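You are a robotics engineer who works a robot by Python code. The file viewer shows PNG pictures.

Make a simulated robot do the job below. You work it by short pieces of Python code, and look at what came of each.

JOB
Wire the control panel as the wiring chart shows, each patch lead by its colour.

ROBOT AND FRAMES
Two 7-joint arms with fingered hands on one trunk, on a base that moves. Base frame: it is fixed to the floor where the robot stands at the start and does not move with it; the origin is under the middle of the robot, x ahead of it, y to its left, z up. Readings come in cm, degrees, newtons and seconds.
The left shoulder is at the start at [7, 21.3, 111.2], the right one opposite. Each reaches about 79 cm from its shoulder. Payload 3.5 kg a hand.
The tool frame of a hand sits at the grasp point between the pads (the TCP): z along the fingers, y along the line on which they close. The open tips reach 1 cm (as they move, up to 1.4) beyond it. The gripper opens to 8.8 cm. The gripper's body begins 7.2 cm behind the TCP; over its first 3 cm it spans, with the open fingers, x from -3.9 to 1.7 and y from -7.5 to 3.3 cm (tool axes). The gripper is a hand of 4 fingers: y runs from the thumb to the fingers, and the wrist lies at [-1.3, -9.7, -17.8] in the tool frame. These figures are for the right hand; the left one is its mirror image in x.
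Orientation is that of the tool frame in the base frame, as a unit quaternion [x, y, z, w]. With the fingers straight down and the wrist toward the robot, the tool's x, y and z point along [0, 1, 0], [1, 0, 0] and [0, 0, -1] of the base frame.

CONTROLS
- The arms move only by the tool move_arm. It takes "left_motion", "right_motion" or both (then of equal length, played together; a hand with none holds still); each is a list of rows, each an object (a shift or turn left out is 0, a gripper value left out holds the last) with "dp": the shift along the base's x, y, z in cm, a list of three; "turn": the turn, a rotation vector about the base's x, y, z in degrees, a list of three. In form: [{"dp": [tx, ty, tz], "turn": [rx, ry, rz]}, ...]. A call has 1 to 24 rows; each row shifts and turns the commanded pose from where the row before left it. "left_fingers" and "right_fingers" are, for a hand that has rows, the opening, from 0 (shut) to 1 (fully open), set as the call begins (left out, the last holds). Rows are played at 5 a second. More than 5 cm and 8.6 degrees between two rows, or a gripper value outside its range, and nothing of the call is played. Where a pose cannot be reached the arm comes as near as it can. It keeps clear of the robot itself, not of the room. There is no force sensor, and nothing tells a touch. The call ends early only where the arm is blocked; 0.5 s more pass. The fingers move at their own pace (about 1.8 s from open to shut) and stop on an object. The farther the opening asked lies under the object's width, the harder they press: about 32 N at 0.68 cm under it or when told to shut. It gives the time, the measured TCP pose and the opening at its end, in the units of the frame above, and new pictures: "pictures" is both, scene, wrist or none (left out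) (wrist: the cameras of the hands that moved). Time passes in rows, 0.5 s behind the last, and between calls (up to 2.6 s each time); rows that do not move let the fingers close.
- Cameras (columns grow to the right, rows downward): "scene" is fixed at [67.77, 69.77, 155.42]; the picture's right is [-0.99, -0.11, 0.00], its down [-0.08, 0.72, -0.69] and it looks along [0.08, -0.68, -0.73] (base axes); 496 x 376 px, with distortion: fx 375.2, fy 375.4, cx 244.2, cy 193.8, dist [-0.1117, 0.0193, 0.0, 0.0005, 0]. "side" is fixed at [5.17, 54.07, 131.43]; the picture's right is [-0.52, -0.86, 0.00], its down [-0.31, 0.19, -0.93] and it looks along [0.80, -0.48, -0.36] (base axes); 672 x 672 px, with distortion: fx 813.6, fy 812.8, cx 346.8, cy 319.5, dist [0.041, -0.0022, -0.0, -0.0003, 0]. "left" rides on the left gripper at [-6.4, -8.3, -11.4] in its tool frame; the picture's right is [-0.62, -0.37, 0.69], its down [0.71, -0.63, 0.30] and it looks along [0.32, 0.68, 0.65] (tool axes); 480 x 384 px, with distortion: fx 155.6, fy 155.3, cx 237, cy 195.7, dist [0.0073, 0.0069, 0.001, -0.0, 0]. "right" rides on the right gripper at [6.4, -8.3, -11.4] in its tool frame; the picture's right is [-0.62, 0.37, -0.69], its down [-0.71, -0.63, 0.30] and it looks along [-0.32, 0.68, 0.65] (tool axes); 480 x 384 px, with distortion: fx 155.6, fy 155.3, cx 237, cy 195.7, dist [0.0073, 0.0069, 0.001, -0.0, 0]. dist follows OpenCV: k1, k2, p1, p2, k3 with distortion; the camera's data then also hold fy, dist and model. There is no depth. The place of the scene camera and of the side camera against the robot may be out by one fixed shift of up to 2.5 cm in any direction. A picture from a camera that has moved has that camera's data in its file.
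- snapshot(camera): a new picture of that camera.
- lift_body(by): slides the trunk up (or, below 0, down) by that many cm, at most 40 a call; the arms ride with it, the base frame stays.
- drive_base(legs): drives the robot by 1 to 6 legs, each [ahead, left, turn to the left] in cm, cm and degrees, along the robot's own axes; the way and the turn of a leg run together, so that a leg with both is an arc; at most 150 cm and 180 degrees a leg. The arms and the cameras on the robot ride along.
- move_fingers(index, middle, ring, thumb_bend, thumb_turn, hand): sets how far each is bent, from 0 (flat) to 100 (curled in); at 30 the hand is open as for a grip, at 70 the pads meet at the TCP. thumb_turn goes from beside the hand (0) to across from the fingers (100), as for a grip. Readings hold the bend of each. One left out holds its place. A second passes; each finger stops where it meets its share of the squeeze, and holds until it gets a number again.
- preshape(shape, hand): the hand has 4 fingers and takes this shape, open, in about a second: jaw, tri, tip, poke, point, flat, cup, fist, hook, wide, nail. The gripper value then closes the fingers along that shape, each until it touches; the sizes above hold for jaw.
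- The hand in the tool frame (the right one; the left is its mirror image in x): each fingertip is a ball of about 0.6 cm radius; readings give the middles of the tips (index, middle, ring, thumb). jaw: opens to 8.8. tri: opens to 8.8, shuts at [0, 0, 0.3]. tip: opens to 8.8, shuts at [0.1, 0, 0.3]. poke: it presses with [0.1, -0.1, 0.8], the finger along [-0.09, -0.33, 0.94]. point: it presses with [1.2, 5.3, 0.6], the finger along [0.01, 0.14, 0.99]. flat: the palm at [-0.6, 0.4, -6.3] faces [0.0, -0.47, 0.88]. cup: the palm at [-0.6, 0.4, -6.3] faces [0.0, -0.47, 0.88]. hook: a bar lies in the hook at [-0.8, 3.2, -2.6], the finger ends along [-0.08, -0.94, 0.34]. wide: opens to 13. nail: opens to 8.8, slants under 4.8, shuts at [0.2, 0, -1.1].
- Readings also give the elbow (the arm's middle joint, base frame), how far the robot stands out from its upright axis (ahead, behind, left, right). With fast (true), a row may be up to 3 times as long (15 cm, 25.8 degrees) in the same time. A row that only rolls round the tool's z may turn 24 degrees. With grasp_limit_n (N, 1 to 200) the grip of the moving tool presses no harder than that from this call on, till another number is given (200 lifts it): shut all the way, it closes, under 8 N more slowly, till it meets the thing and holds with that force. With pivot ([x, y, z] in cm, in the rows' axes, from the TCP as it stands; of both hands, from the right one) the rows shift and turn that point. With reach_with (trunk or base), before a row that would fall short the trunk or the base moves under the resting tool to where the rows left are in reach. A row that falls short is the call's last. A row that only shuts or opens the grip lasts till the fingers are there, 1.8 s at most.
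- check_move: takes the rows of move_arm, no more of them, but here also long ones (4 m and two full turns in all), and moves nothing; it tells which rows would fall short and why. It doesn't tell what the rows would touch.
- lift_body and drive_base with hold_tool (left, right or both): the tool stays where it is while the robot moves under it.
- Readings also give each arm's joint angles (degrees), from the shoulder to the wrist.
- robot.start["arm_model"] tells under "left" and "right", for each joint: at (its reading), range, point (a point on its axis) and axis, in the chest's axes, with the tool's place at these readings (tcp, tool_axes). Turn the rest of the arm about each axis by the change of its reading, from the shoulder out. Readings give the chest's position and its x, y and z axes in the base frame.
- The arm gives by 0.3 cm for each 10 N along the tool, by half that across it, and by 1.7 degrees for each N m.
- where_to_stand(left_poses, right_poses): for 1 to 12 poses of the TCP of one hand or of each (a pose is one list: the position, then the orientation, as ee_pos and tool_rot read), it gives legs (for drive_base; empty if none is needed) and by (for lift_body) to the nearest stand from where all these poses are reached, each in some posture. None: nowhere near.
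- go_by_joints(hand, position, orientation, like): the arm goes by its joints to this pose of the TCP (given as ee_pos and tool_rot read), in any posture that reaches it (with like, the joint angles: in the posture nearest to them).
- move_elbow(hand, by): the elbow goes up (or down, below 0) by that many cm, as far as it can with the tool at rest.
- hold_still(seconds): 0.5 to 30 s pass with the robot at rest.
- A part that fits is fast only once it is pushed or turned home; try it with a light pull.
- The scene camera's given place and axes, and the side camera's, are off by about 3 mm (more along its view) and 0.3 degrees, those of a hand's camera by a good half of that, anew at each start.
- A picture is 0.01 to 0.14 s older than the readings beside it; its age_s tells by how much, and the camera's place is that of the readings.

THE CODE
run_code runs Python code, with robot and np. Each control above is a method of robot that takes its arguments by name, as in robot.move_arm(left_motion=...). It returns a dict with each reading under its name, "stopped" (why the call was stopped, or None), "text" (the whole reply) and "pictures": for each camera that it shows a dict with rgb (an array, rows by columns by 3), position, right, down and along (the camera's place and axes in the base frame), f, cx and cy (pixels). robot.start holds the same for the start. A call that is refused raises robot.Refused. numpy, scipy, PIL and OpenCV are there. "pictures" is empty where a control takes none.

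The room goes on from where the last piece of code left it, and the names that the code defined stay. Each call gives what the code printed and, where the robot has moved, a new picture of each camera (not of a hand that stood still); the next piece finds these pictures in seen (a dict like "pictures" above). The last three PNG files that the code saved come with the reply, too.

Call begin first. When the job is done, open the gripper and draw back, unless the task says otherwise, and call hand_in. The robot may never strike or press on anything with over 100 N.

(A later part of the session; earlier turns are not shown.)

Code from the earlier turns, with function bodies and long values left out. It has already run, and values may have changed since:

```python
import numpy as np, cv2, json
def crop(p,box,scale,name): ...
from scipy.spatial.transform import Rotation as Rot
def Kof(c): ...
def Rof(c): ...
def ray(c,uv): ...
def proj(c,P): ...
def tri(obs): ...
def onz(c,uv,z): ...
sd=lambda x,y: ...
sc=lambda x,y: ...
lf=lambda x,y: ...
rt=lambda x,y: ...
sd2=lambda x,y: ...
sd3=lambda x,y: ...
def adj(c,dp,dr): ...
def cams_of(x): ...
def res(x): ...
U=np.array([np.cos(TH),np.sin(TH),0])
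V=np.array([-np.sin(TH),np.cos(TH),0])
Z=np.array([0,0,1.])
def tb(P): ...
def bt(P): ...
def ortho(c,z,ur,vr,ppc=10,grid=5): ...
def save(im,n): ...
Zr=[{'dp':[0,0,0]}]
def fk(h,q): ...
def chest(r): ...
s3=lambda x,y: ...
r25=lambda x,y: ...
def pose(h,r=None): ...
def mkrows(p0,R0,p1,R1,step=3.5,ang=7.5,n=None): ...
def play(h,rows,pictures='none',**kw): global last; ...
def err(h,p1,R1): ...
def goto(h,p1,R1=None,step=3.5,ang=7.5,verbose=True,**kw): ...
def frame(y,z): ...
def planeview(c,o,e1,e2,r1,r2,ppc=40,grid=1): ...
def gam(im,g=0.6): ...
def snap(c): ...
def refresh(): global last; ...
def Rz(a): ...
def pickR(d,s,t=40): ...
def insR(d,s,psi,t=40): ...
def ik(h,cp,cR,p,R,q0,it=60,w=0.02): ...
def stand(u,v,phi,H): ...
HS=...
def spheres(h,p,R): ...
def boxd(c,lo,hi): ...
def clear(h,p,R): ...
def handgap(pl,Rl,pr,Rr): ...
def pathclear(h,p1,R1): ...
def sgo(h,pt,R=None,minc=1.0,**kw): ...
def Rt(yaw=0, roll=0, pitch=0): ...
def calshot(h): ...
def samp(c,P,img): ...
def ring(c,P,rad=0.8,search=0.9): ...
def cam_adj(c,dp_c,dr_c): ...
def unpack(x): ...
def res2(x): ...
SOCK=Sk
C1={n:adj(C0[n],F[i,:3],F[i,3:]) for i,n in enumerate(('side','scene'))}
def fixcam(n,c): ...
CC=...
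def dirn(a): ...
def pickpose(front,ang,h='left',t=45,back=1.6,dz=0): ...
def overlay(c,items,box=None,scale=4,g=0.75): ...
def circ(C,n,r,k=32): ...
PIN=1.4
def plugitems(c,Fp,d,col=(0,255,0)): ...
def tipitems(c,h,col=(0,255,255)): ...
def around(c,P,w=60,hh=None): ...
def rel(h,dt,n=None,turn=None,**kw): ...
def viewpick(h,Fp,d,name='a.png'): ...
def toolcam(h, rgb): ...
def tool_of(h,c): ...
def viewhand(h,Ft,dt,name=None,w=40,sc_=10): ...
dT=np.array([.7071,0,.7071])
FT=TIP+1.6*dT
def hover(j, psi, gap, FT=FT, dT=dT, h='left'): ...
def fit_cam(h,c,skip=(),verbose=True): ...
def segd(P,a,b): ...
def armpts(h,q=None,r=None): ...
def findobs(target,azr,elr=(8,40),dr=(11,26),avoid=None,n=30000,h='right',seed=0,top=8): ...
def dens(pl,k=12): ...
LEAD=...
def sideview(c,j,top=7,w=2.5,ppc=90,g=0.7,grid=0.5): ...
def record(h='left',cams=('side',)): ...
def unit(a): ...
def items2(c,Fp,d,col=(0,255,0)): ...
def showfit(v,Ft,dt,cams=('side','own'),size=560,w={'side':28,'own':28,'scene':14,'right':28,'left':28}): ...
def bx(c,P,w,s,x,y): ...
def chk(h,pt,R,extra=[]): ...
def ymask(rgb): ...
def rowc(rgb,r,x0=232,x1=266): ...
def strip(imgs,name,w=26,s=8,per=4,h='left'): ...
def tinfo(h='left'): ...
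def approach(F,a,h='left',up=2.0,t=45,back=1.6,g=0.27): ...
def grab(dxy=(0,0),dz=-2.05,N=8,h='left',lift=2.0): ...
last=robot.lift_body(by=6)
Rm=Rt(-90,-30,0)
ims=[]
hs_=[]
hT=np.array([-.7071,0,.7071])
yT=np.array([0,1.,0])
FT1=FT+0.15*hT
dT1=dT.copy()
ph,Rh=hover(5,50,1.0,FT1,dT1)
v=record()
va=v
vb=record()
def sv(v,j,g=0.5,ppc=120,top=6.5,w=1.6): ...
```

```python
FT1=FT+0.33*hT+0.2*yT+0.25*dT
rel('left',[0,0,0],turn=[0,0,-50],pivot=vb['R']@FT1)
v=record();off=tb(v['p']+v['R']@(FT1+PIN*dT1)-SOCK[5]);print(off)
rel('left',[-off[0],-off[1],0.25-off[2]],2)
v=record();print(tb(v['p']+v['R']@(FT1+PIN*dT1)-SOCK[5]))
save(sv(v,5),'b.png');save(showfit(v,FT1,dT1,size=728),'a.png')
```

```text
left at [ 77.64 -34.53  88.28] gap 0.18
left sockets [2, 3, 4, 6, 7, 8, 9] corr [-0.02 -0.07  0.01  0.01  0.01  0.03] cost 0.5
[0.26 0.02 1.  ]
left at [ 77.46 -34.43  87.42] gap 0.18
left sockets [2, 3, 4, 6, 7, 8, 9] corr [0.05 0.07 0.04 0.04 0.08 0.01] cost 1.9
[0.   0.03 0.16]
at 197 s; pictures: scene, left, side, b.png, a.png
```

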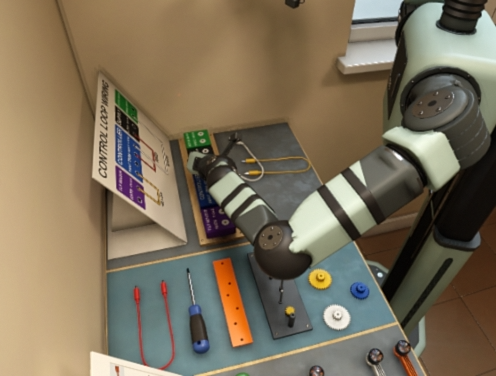

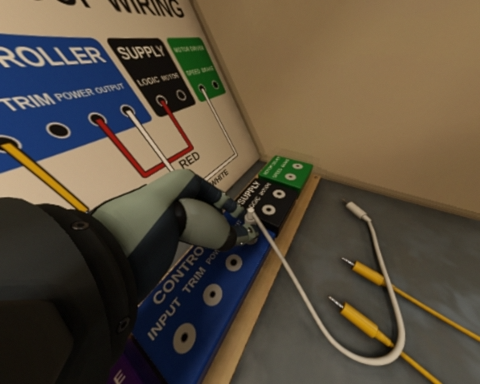

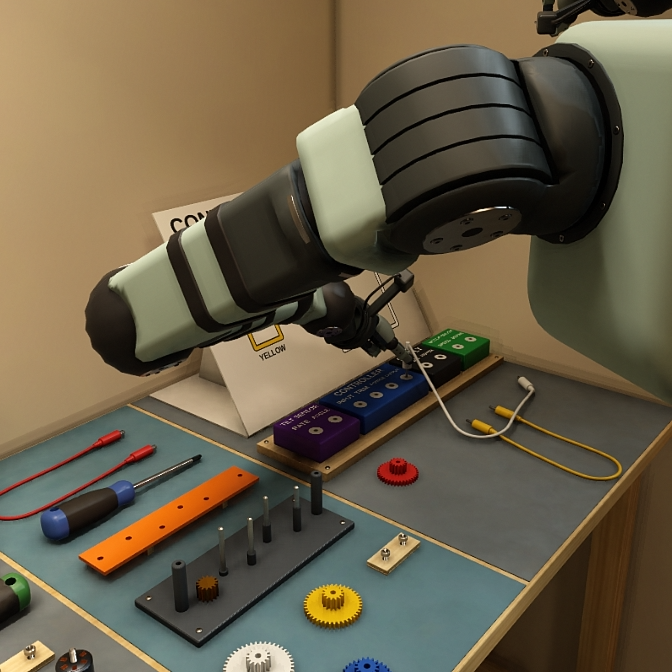

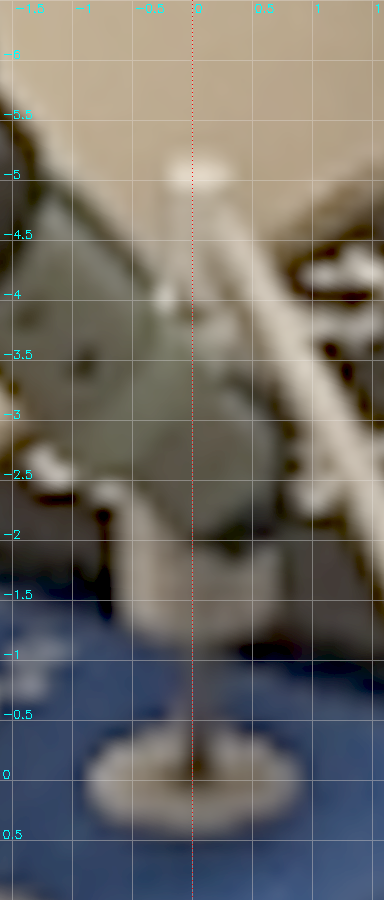

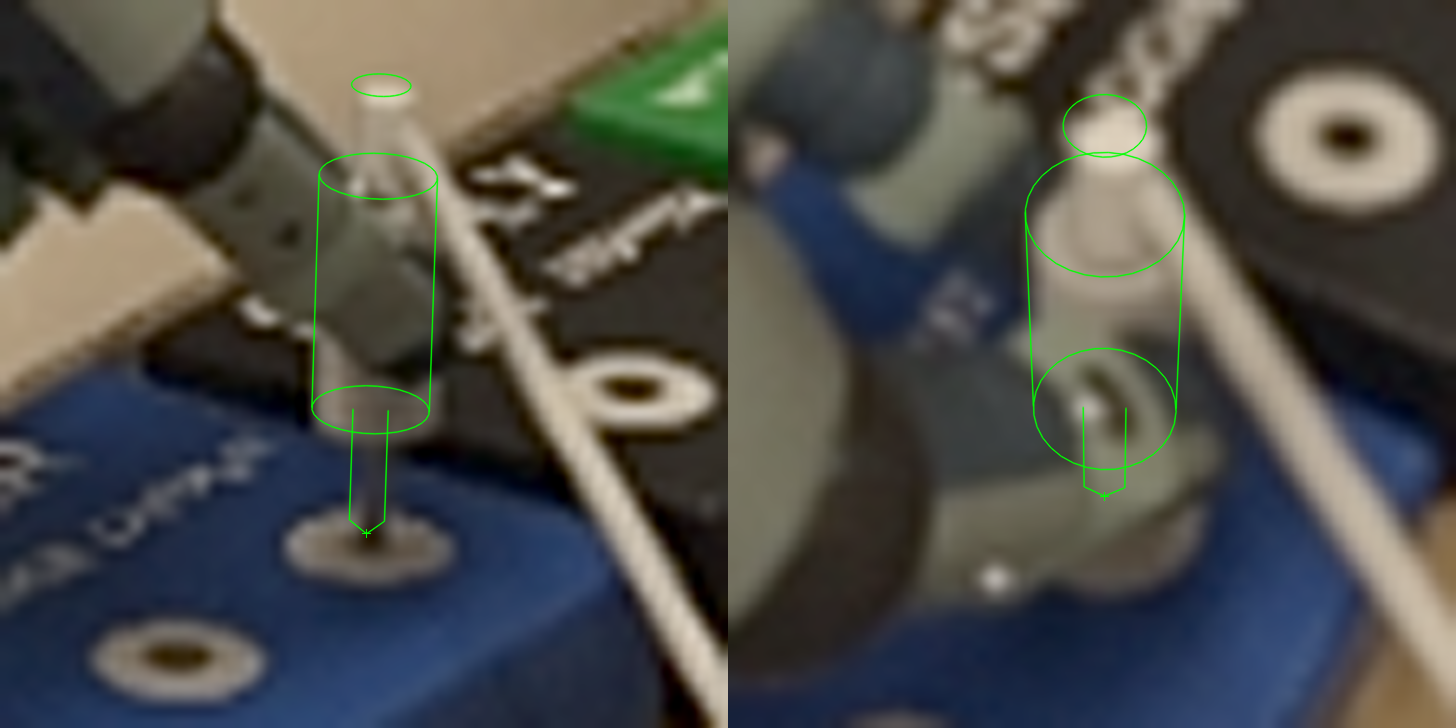

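```python
def steps(j,lst,h='left',**kw):
    a=[];b=[]
    for d in lst:
        play(h,[{'dp':(bt(d)/2).tolist()}]*2+Zr,pictures='both',**kw)
        cs=fixcam('side',last['pictures']['side'] if 'side' in last['pictures'] else snap('side'));a.append(sv({'side':cs},j,ppc=100,top=5.5));b.append(last['pictures'][h]['rgb'])
        print(d,tb(pose(h)[0]),tinfo(h))
    save(np.hstack(a),'b.png');strip(b,'a.png',per=len(b),s=7,h=h)
steps(5,[(0.035,0.02,-0.4),(0,0,-0.4),(0,0,-0.35)])
```

```text
(0.035, 0.02, -0.4) [ 77.48 -34.6   87.1 ] (198.0, 0.29, [-0.16, 0.79, 0.43], [-0.08, -1.11, 0.34])
(0, 0, -0.4) [ 77.42 -34.55  87.17] (198.7, 0.22, [-0.16, 0.79, 0.43], [-0.07, -0.98, 0.31])
(0, 0, -0.35) [ 77.39 -34.52  86.24] (199.8, 0.0, [-0.07, 0.49, 0.32], [-0.04, -0.76, 0.19])
at 200 s; pictures: scene, left, side, b.png, a.png
```

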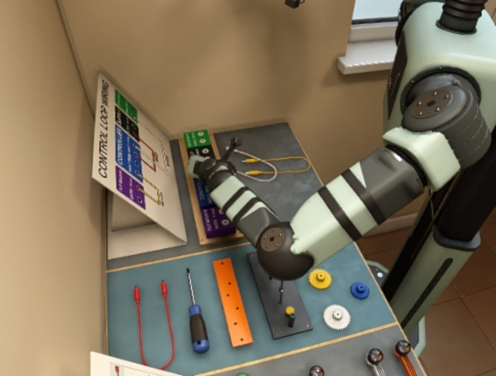

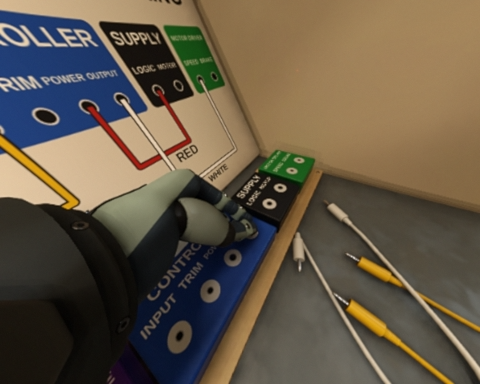

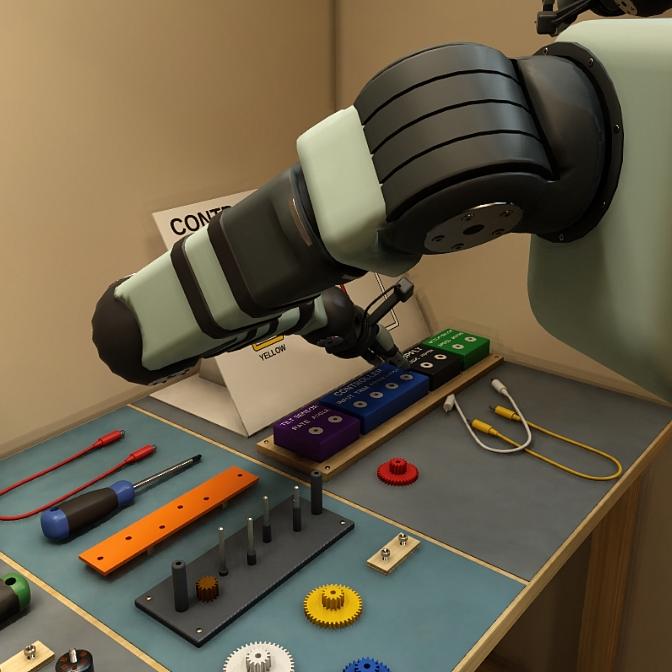

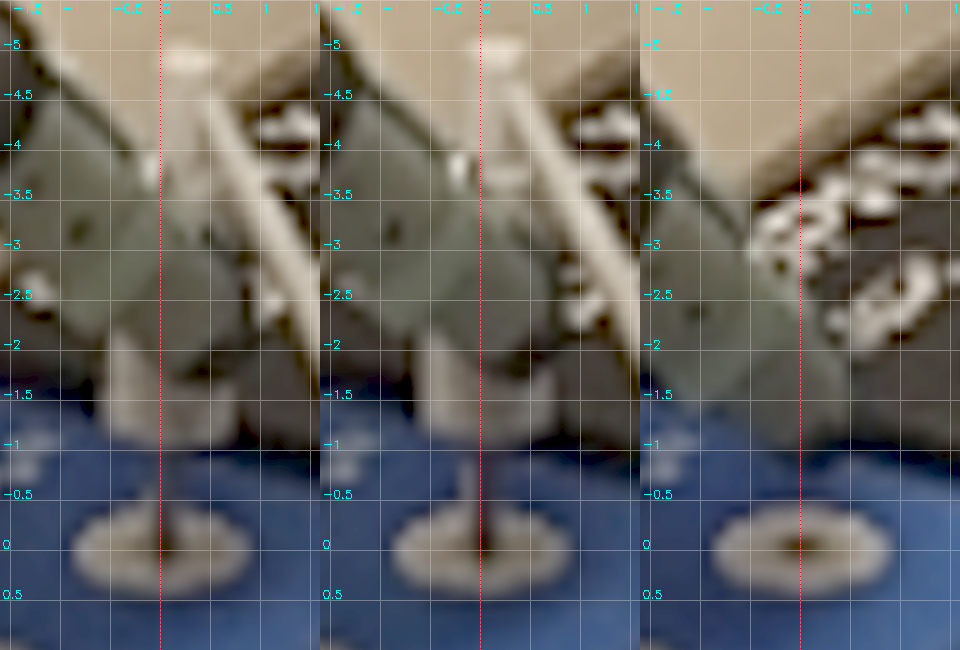

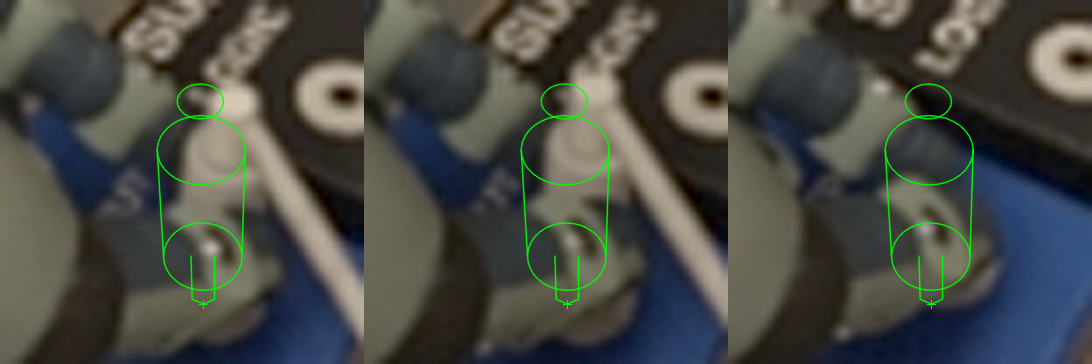

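```python
rel('left',[0,0,5],3,left_fingers=0.27)
sgo('left',[76,-36,92],Rt(-40,-15,0));refresh();ca=fit_cam('left',snap('left'))
save(ortho(ca,80.6,(50,84),(-58,-24),28,2),'a.png')
ims=[]
for n,j in[(4,3),(2,4),(3,6),(10,4),(11,5),(9,1)]:
    ims.append(gam(planeview(CC[n],SOCK[j],-V,-U,(-1.1,1.1),(-1.1,1.1),200,0.2),0.7));print(tb(CC[n]['position']-SOCK[j]))
save(np.vstack([np.hstack(ims[:3]),np.hstack(ims[3:])]),'b.png')
```

```text
left at [ 77.44 -34.37  91.51] gap 2.58
left at [ 76.   -36.27  91.78] err [-0.    0.27  0.22] [-0.16  0.03  0.2 ] q [70.3, 23.6, 101.5, 96.1, 57.3, 39.5, -43.7] elbow [ 75.1    0.67 113.21] gap 2.58
left sockets [2, 3, 4, 6, 7, 8, 9] corr [-0.02 -0.06  0.01  0.03  0.01  0.03] cost 0.4
[-0.27  2.81 13.96]
[-5.12 -0.55 16.92]
[ 1.17  5.49 12.75]
[-5.04 -2.96 20.02]
[ 0.78  0.81 19.29]
[-6.17 -3.43 20.18]
at 204 s; pictures: scene, left, side, a.png, b.png
```

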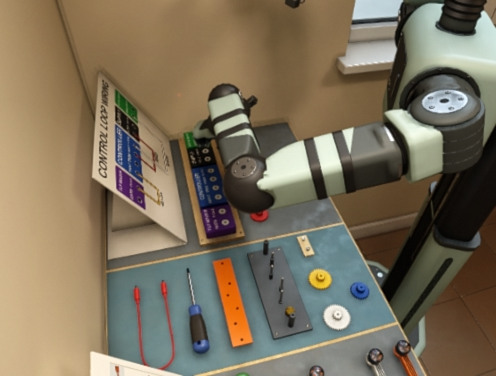

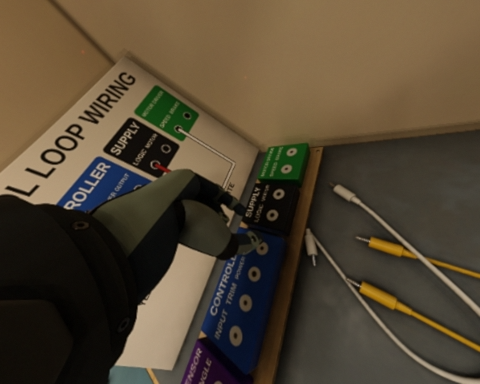

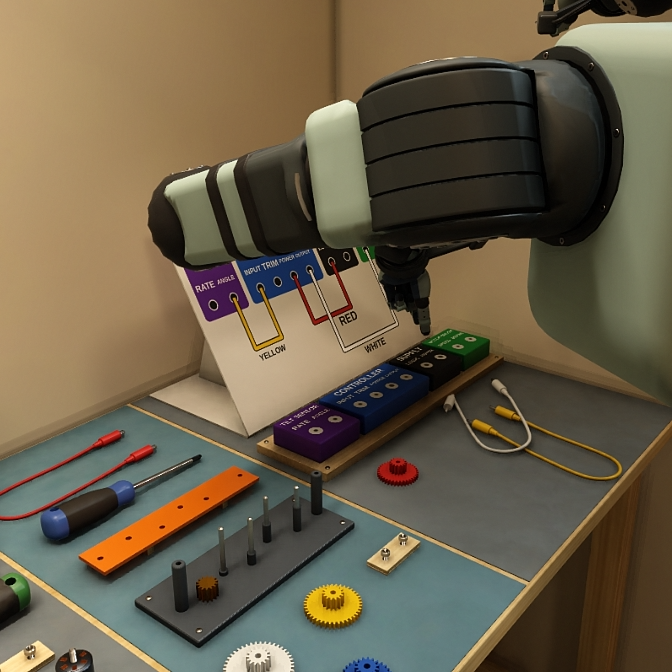

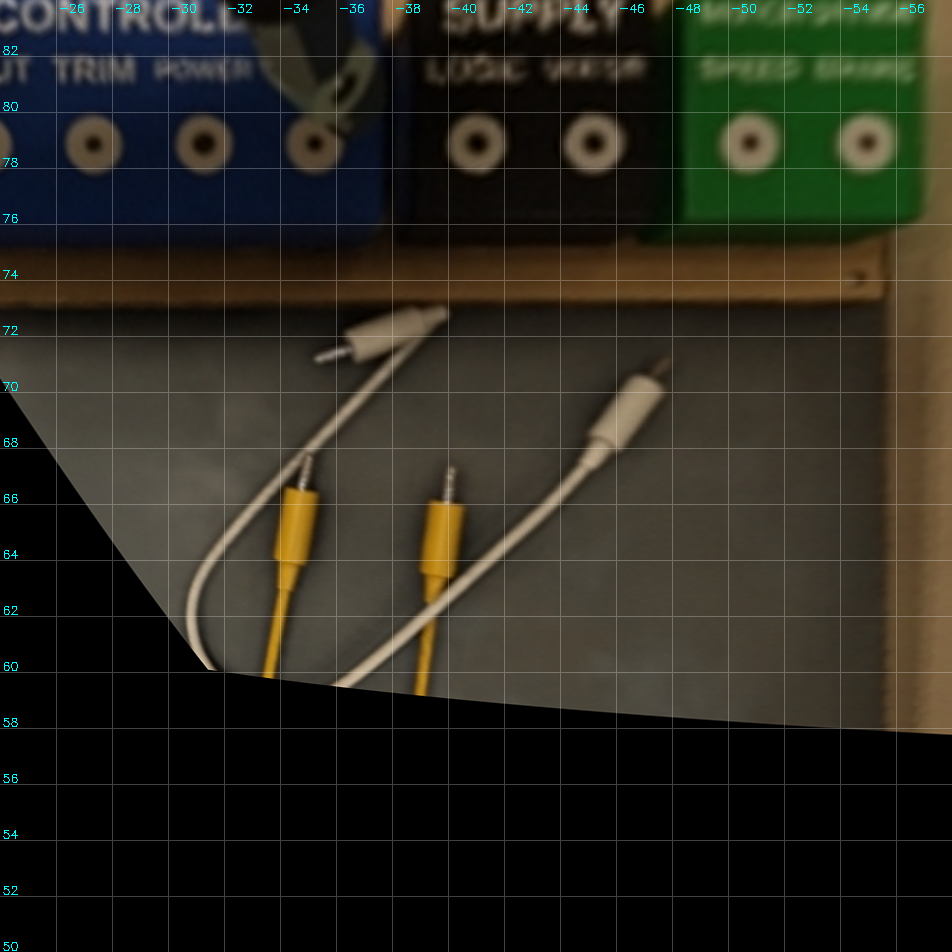

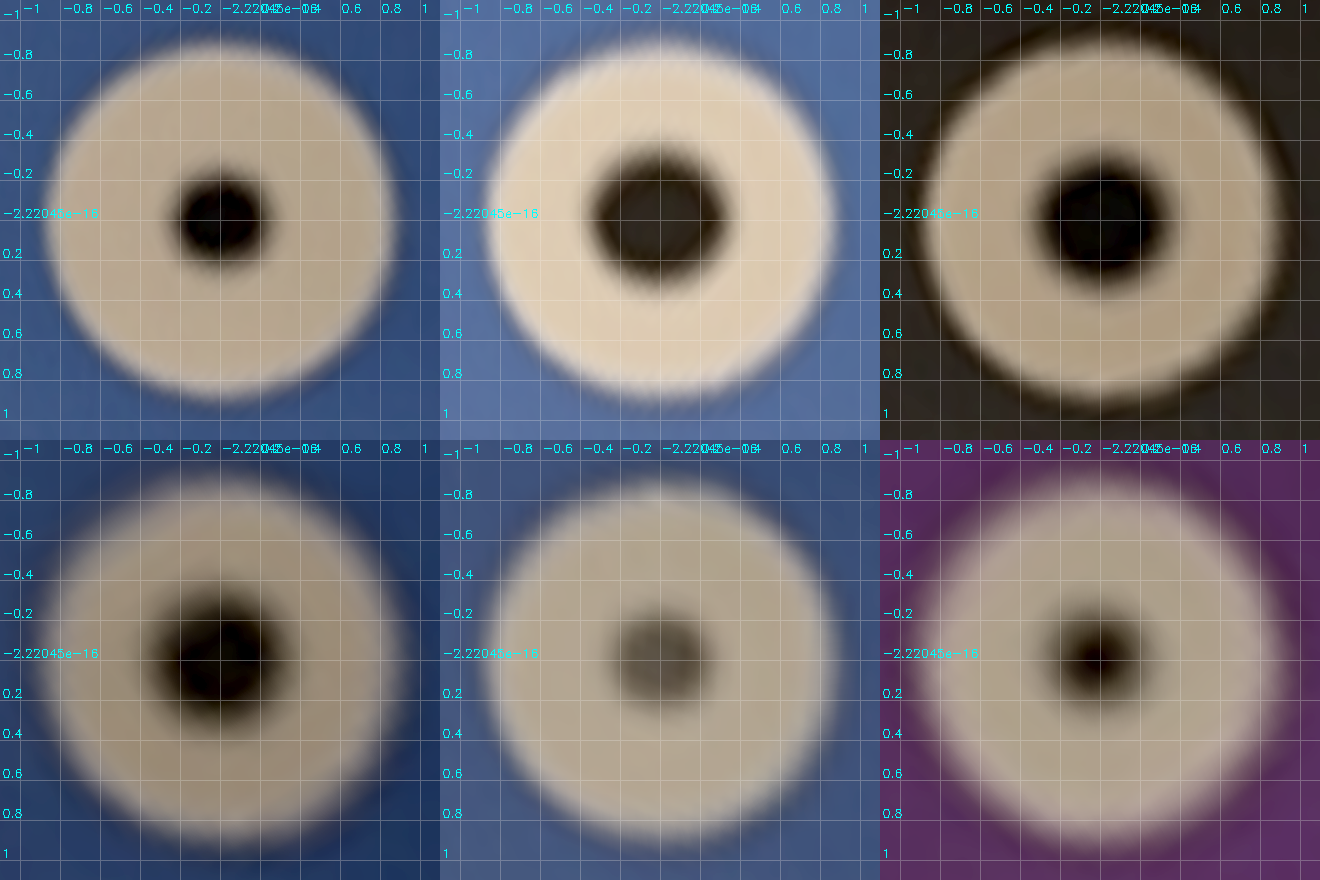

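```python
def findobs(target,azr,elr=(8,40),dr=(11,26),avoid=None,n=30000,h='right',seed=0,top=8,opose=None,oq=None,q7r=(-100,80),zmin=84,cen=1.5,q0=[110,5,30,110,30,10,0],amarg=2.5):
    o='left' if h=='right' else 'right';rng=np.random.default_rng(seed);tc=toolcam(h,None);Rtc=Rof(tc);out=[]
    oc,orad=spheres(o,*(opose or pose(o)));oa=armpts(o,oq);cp,cR=chest(last)
    hs=HS[:,:3]*([-1,1,1] if h=='left' else 1)
    for i in range(n):
        az,el,D=rng.uniform(*azr),rng.uniform(*elr),rng.uniform(*dr)
        e=Rz(az)@(-U)*np.cos(np.radians(el))+Z*np.sin(np.radians(el))
        uv=rng.uniform([60,50],[420,330]);dc=np.array([(uv[0]-237)/155.6,(uv[1]-195.7)/155.3,1]);dc/=np.linalg.norm(dc);dt=Rtc.T@dc
        w=hs[:17]-tc['position'];al=w@dt
        if np.any((np.linalg.norm(w-al[:,None]*dt,axis=1)<HS[:17,3]+0.2*al)&(al>0)): continue
        R=Rot.from_rotvec(-e*rng.uniform(0,2*np.pi)).as_matrix()@Rot.align_vectors([-e],[dt])[0].as_matrix()
        p=target+e*D-R@tc['position']
        c,r=spheres(h,p,R)
        if (c[:,1]-r).min()<-55 or (c[:,2]-r).min()<zmin: continue
        if min(v[0] for v in clear(h,p,R).values())<2: continue
        if (np.linalg.norm(c[:,None]-oc[None],axis=2)-r[:,None]-orad[None]).min()<3.5: continue
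        if (segd(c,oa[3],oa[5])-r).min()<8: continue
        if avoid is not None and (np.linalg.norm(c[:,None]-avoid[None],axis=2)-r[:,None]).min()<amarg: continue
        if (segd(c,tb(target),tb(C1['side']['position']))-r).min()<1.5: continue
        out.append((D*dc[2]**cen,az,el,D,uv,p,R))
    out.sort(key=lambda a:a[0]);good=[]
    for a in out[:700]:
        q,e,m,ps=ik(h,cp,cR,a[5],a[6],q0,it=30);ps=tb(ps)
        if e<0.01 and m>6 and ps[3,1]>-49.5 and ps[4,1]>-50.5 and ps[3,2]>100 and q7r[0]<q[6]<q7r[1]:
            if min(segd(np.linspace(ps[3],ps[5],8),oa[3],oa[5]).min(),segd(np.linspace(ps[3],ps[5],8),oa[1],oa[3]).min())<12: continue
            good.append(a+(q,));print(len(good)-1,'score %.1f az %.0f el %.0f D %.1f'%a[:4],a[4].round(),'tcp',tb(a[5]),'y',tb(a[6][:,1]),'z',tb(a[6][:,2]),'q',q.round(),'elbow',ps[3].round())
            if len(good)>=top: break
    print(len(out));return good
ph,Rh=hover(8,40,0.5,FT1,dT1)
q,e,m,ps=ik('left',*chest(last),bt(ph),Rh,last['left_joint angles']);print(q,e,m,tb(ps[3]))
G=findobs(SOCK[8]+Z*0.7,(-18,10),elr=(10,35),avoid=LEAD,n=60000,dr=(13,30),opose=(bt(ph),Rh),oq=q,q7r=(-130,80),cen=1.0)
```

```text
[ 74.77   6.43  70.72  50.88   9.71 -14.37 -40.  ] 1.6354367361701762e-15 29.431382433683744 [ 72.56  -7.39 113.27]
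0 score 14.8 az 3 el 30 D 24.1 [75. 76.] tcp [ 70.39 -52.02 103.23] y [0.64 0.73 0.22] z [ 0.76 -0.63 -0.13] q [112. -11.  -2. 119.  56. 109. -14.] elbow [ 54. -40. 130.]
1 score 14.9 az 5 el 32 D 24.7 [81. 64.] tcp [ 70.61 -53.08 103.88] y [0.68 0.71 0.19] z [ 0.74 -0.66 -0.16] q [113. -13.  -4. 119.  59. 105.  -8.] elbow [ 54. -39. 131.]
2 score 15.0 az -4 el 28 D 23.0 [113.  64.] tcp [ 70.71 -50.41 102.32] y [0.76 0.65 0.05] z [ 0.65 -0.76  0.  ] q [112.  -2.  13. 120.  51. 103. -48.] elbow [ 53. -43. 130.]
3 score 15.0 az -6 el 30 D 23.5 [ 75. 102.] tcp [ 71.23 -49.27 102.51] y [0.68 0.71 0.17] z [ 0.73 -0.67 -0.15] q [114. -11.   7. 121.  57. 102. -22.] elbow [ 54. -40. 131.]
4 score 15.2 az -8 el 30 D 21.9 [129.  76.] tcp [ 72.15 -50.97 101.04] y [0.83 0.55 0.02] z [ 0.55 -0.83 -0.09] q [114.  -2.  18. 118.  47.  89. -54.] elbow [ 52. -43. 131.]
5 score 15.6 az 2 el 32 D 25.4 [69. 87.] tcp [ 69.76 -52.59 103.73] y [0.67 0.69 0.27] z [ 0.74 -0.63 -0.22] q [114. -12.  -3. 121.  59. 107.  -4.] elbow [ 54. -40. 131.]
6 score 15.9 az -4 el 30 D 25.6 [69. 92.] tcp [ 68.43 -53.07 103.1 ] y [0.75 0.56 0.36] z [ 0.66 -0.7  -0.28] q [116.  -5.   5. 125.  53. 103. -13.] elbow [ 52. -43. 133.]
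7 score 16.2 az -13 el 32 D 24.6 [91. 96.] tcp [ 69.52 -51.95 102.1 ] y [0.86 0.44 0.27] z [ 0.51 -0.8  -0.31] q [118.   5.  20. 125.  47.  89. -39.] elbow [ 50. -46. 134.]
3207
at 204 s; pictures: none, as the robot has not moved
```

```python
OBS8=G[2]
FW2=np.array([70.3,-47.25,80.6]);aW2=-39.5
cs=fixcam('side',snap('side'))
save(np.hstack([overlay(c,items2(c,bt(FW2),dirn(aW2)),around(c,bt(FW2),35),8) for c in (ca,cs)]),'b.png')
last=robot.lift_body(by=-5,hold_tool='left')
c=approach(FW2,aW2,back=1.5)
```

```text
{'table': (-0.1, 0), 'panel': (2.7, 1), 'wall': (8.6, 11), 'back': (37.1, 16), 'chart': (14.6, 1), 'posts': (20.3, 16)}
left at [ 68.79 -45.97  82.58] err [ 0.16 -0.23  0.23] [ 0.08 -0.38  0.08] q [79.5, 8.8, 64.3, 88.2, 5.6, 23.3, -144.3] elbow [ 73.71  -6.77 110.83] gap 2.58
want [ 68.95 -46.2   82.81] cam says [ 68.59 -45.8   82.58]
at 209 s; pictures: scene, right, left, side, b.png, a.png
```

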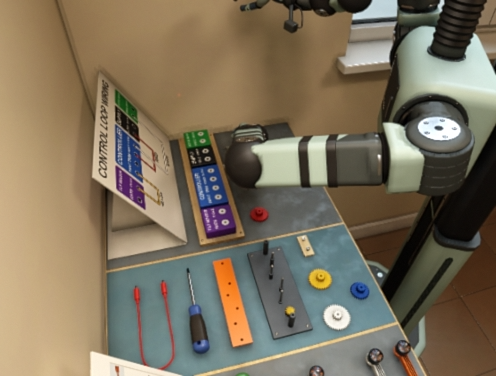

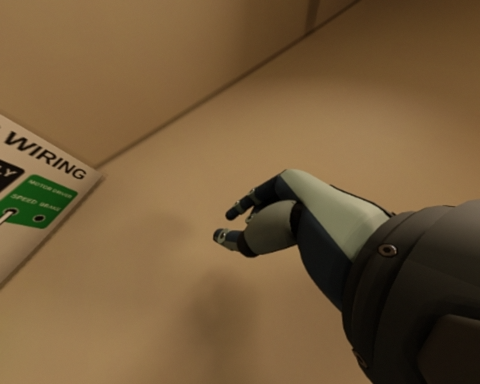

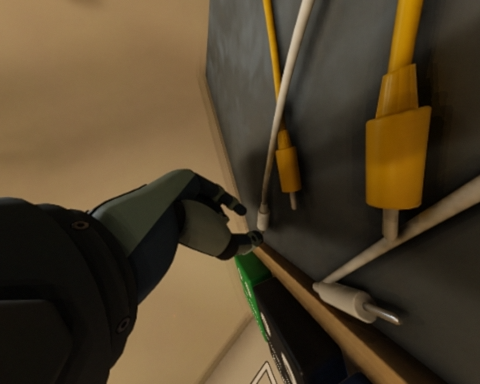

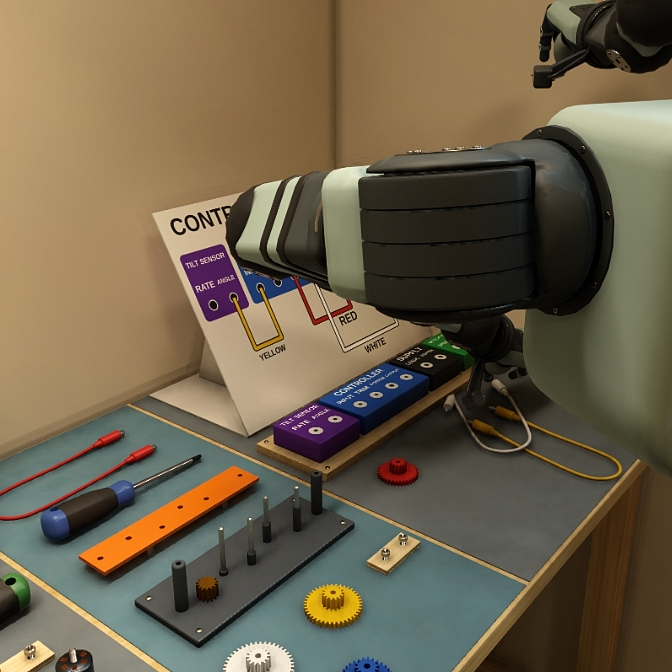

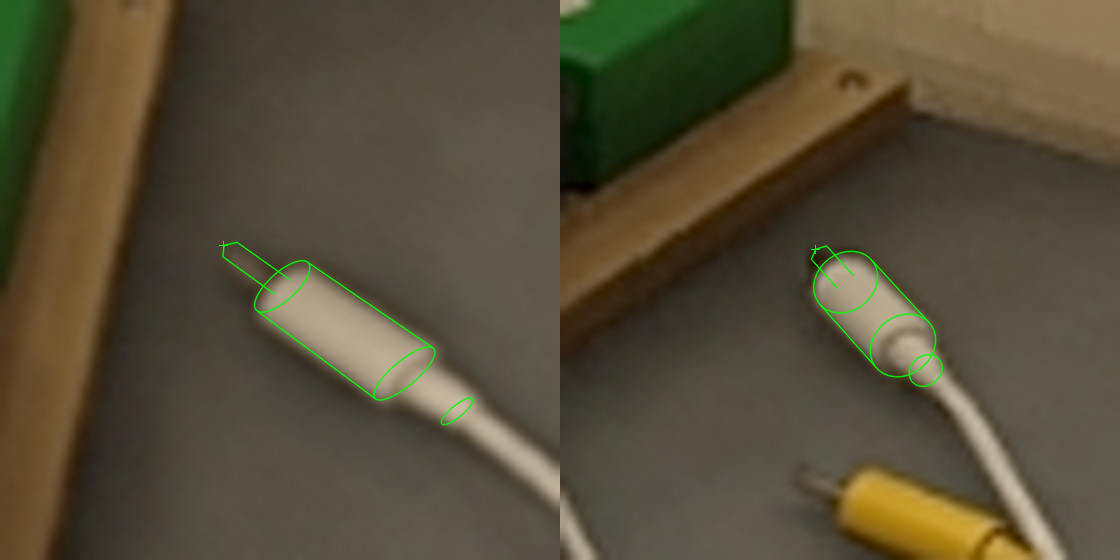

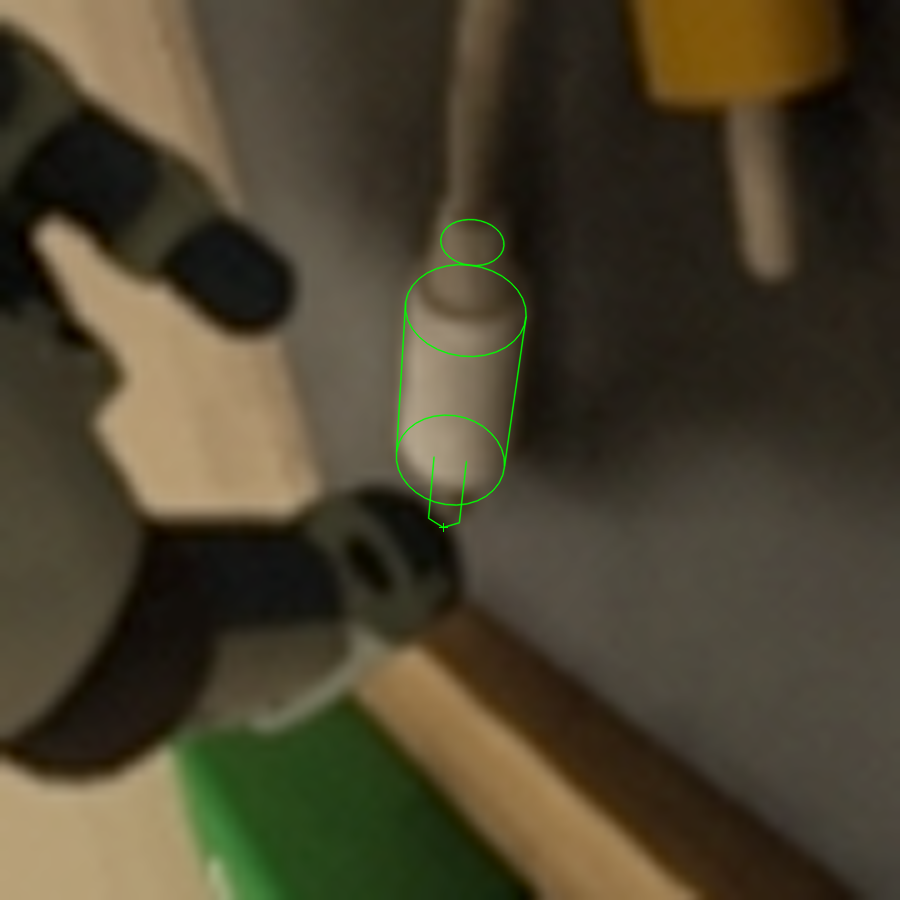

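```python
grab((0.17,-0.33),dz=-1.9)
```

```text
[ 69.03 -46.4   80.84] (210.8, 2.41, [-0.03, 1.74, 0.3], [0.09, -1.77, 0.36])
(212.8, 0.68, [0.0, 1.35, 0.44], [0.03, -0.71, 0.24])
(213.9, 0.65, [0.05, 1.18, 0.32], [0.05, -0.81, 0.24])
at 214 s; pictures: scene, left, side, a.png
```

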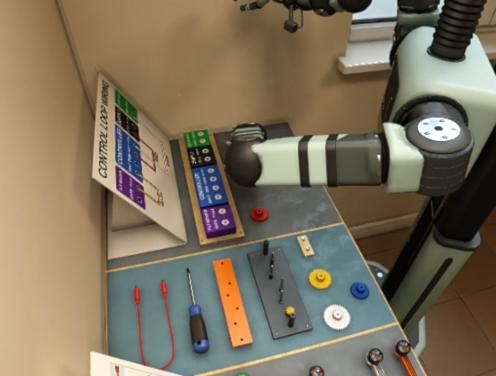

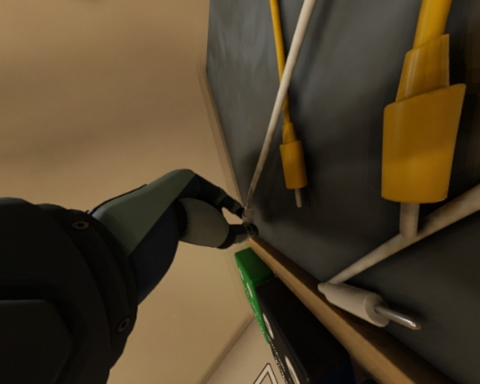

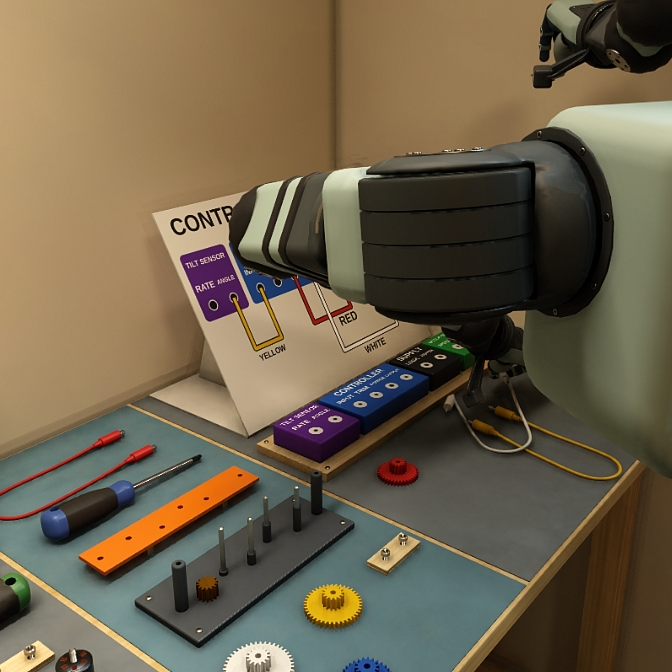

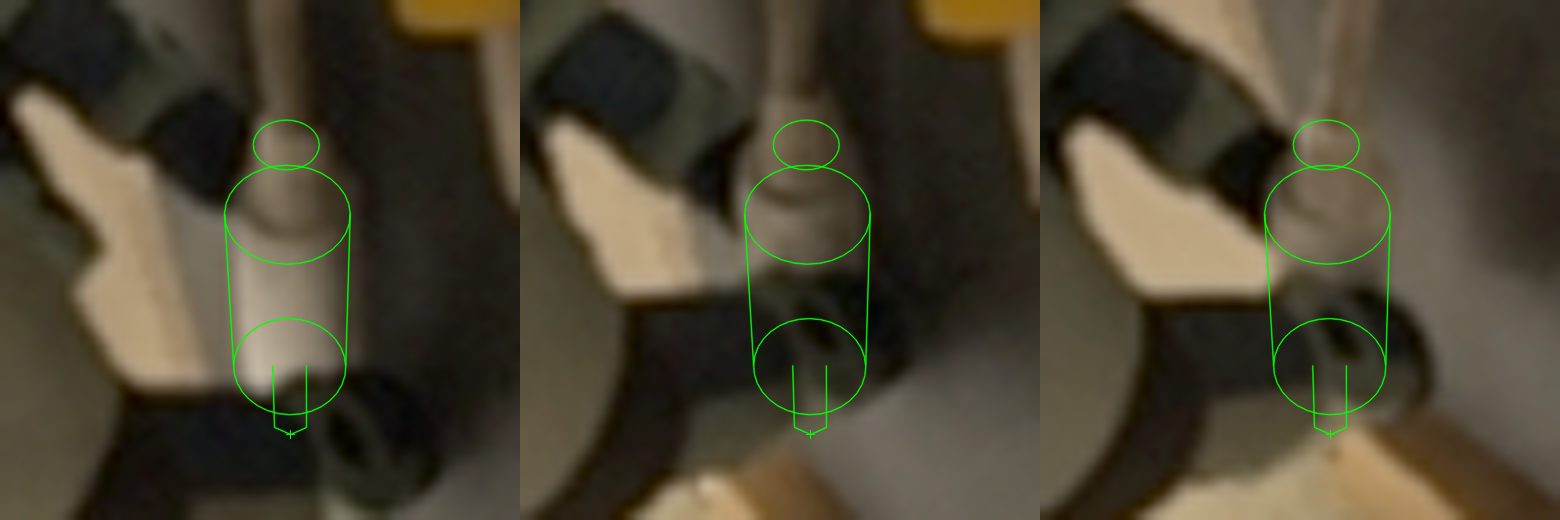

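```python
def watch(h,tgs,step=2.5,box=(420,270,672,500),sc_=2.2):
    ims=[];hs_=[]
    for pt,R in tgs:
        if not chk(h,pt,R): break
        sgo(h,pt,R,step=step,ang=6,pictures='wrist');hs_.append(last['pictures'][h]['rgb']);ims.append(overlay(fixcam('side',snap('side')),[],box,sc_))
    save(np.hstack(ims),'b.png');strip(hs_,'a.png',per=len(hs_),s=8,h=h)
last=robot.lift_body(by=5)
watch('left',[([66,-47,94],pickR(dirn(-25),-1,40)),([62,-48,98],pickR(dirn(-20),-1,25))])
```

```text
left at [ 65.87 -47.22  94.06] err [ 0.13  0.22 -0.06] [-0.12  0.47 -0.19] q [83.1, 2.8, 79.1, 94.1, 33.2, 40.4, -119.2] elbow [ 72.36  -9.55 118.08] gap 0.46
left at [ 62.14 -47.85  98.04] err [-0.14 -0.15 -0.04] [-0.35 -0.42 -0.1 ] q [85.9, -3.2, 91.7, 88.3, 54.5, 29.3, -99.1] elbow [ 70.98 -12.13 120.08] gap 0.46
at 219 s; pictures: scene, right, left, side, b.png, a.png
```

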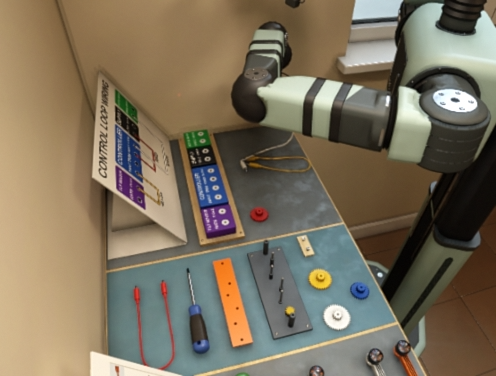

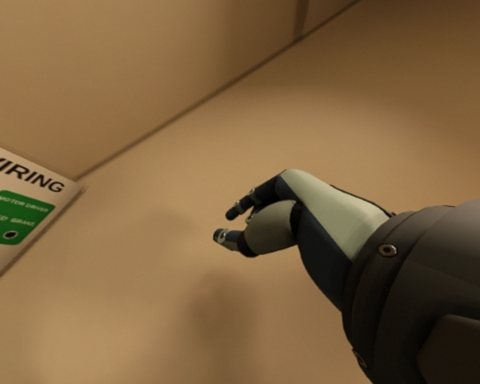

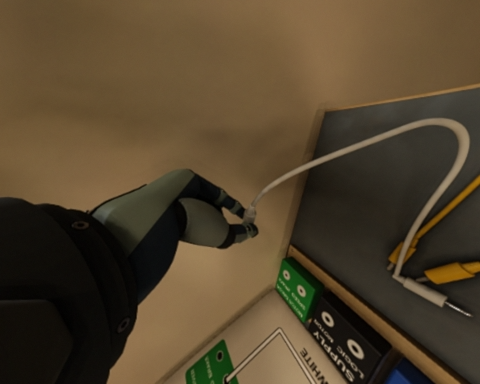

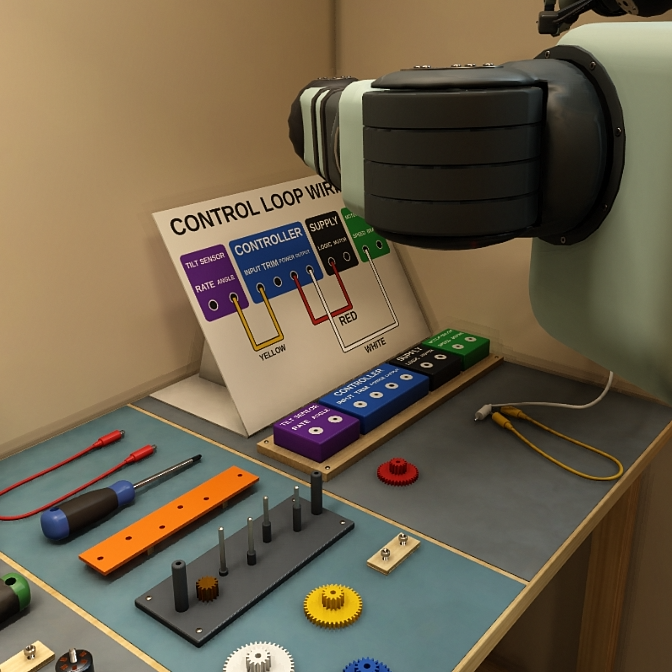

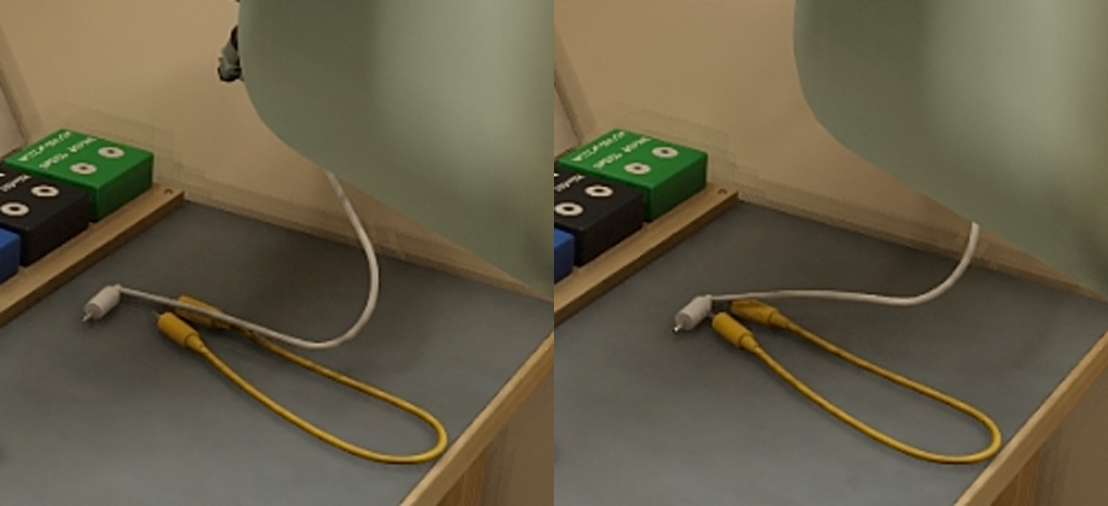

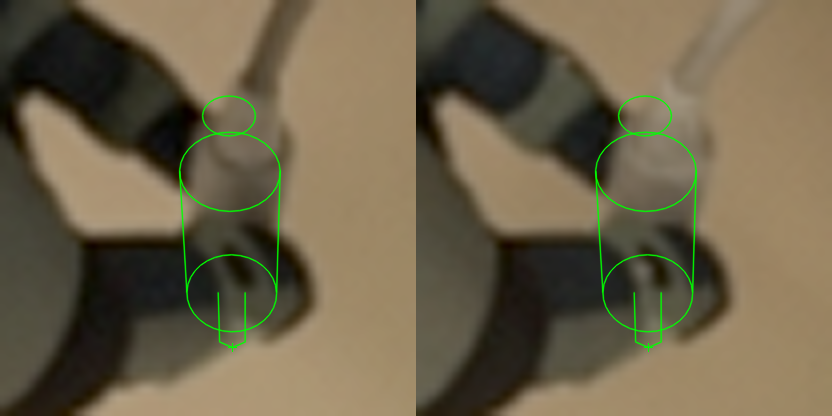

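```python
ph,Rh=hover(8,40,0.5,FT1,dT1)
watch('left',[([68,-48,99],Rh),([70,-49,102],Rh)],step=2)
```

```text
left at [ 67.96 -48.14  98.8 ] err [0.04 0.14 0.2 ] [ 0.14  0.15 -0.17] q [61.2, 11.7, 117.1, 84.4, 45.8, 21.5, -53.7] elbow [ 72.39  -3.87 109.08] gap 0.46
left at [ 69.92 -48.91 101.89] err [ 0.08 -0.09  0.11] [-0.03  0.27 -0.19] q [65.8, 9.9, 119.6, 79.7, 50.0, 18.9, -52.9] elbow [ 72.35  -5.12 111.51] gap 0.46
at 224 s; pictures: scene, left, side, b.png, a.png
```

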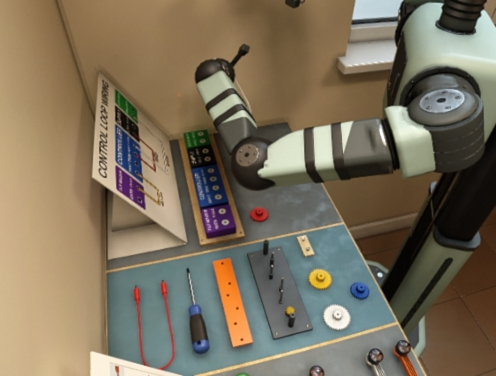

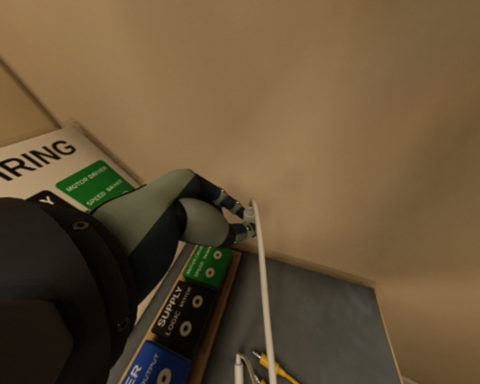

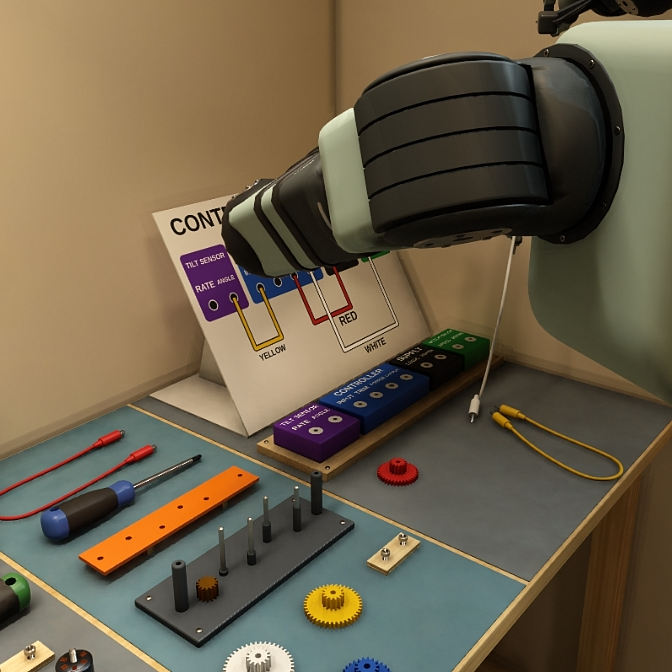

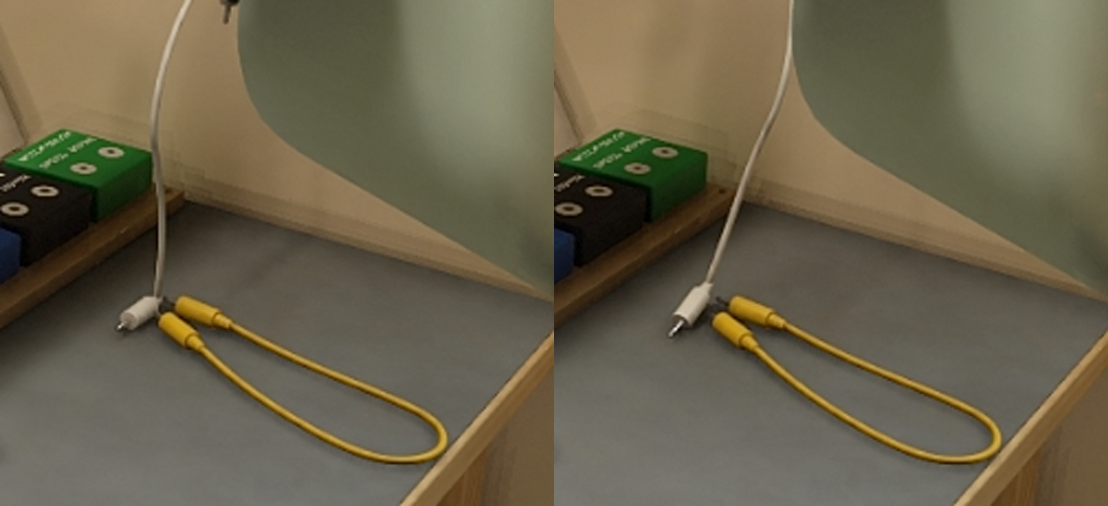

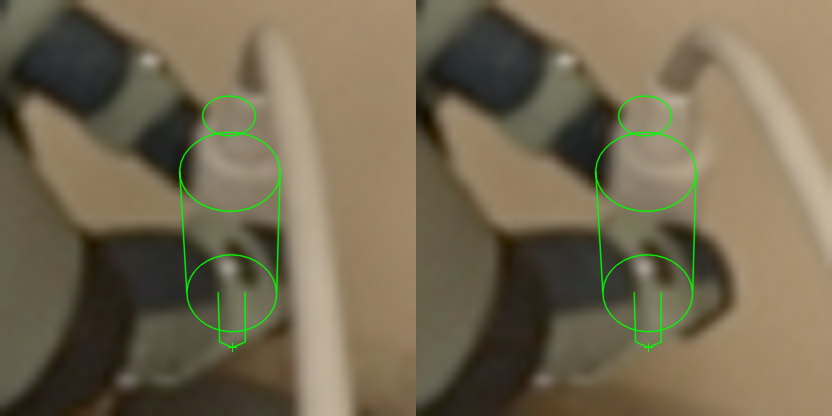

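```python
FT1=FT+0.2*hT+0.2*yT-0.1*dT;dT1=dT.copy()
ph,Rh=hover(8,45,1.5,FT1,dT1)
watch('left',[([72,-48,97],Rh),(ph,Rh)],step=2)
v=record();save(showfit(v,FT1,dT1,size=728),'c.png')
```

```text
left at [ 72.06 -48.    97.  ] err [-0.06 -0.    0.  ] [-0.03  0.08  0.11] q [60.3, 12.7, 117.2, 78.9, 42.3, 20.4, -56.9] elbow [ 72.35  -3.48 108.93] gap 0.47
left at [ 77.46 -47.84  88.56] err [ 0.02 -0.08 -0.06] [0.   0.14 0.26] q [58.7, 8.5, 112.6, 55.3, 33.4, 4.8, -70.6] elbow [ 70.71  -5.   107.94] gap 0.48
left sockets [6, 7] corr [-0.06 -0.08  0.06  0.03 -0.    0.02] cost 0.9
at 233 s; pictures: scene, left, side, b.png, a.png, c.png
```

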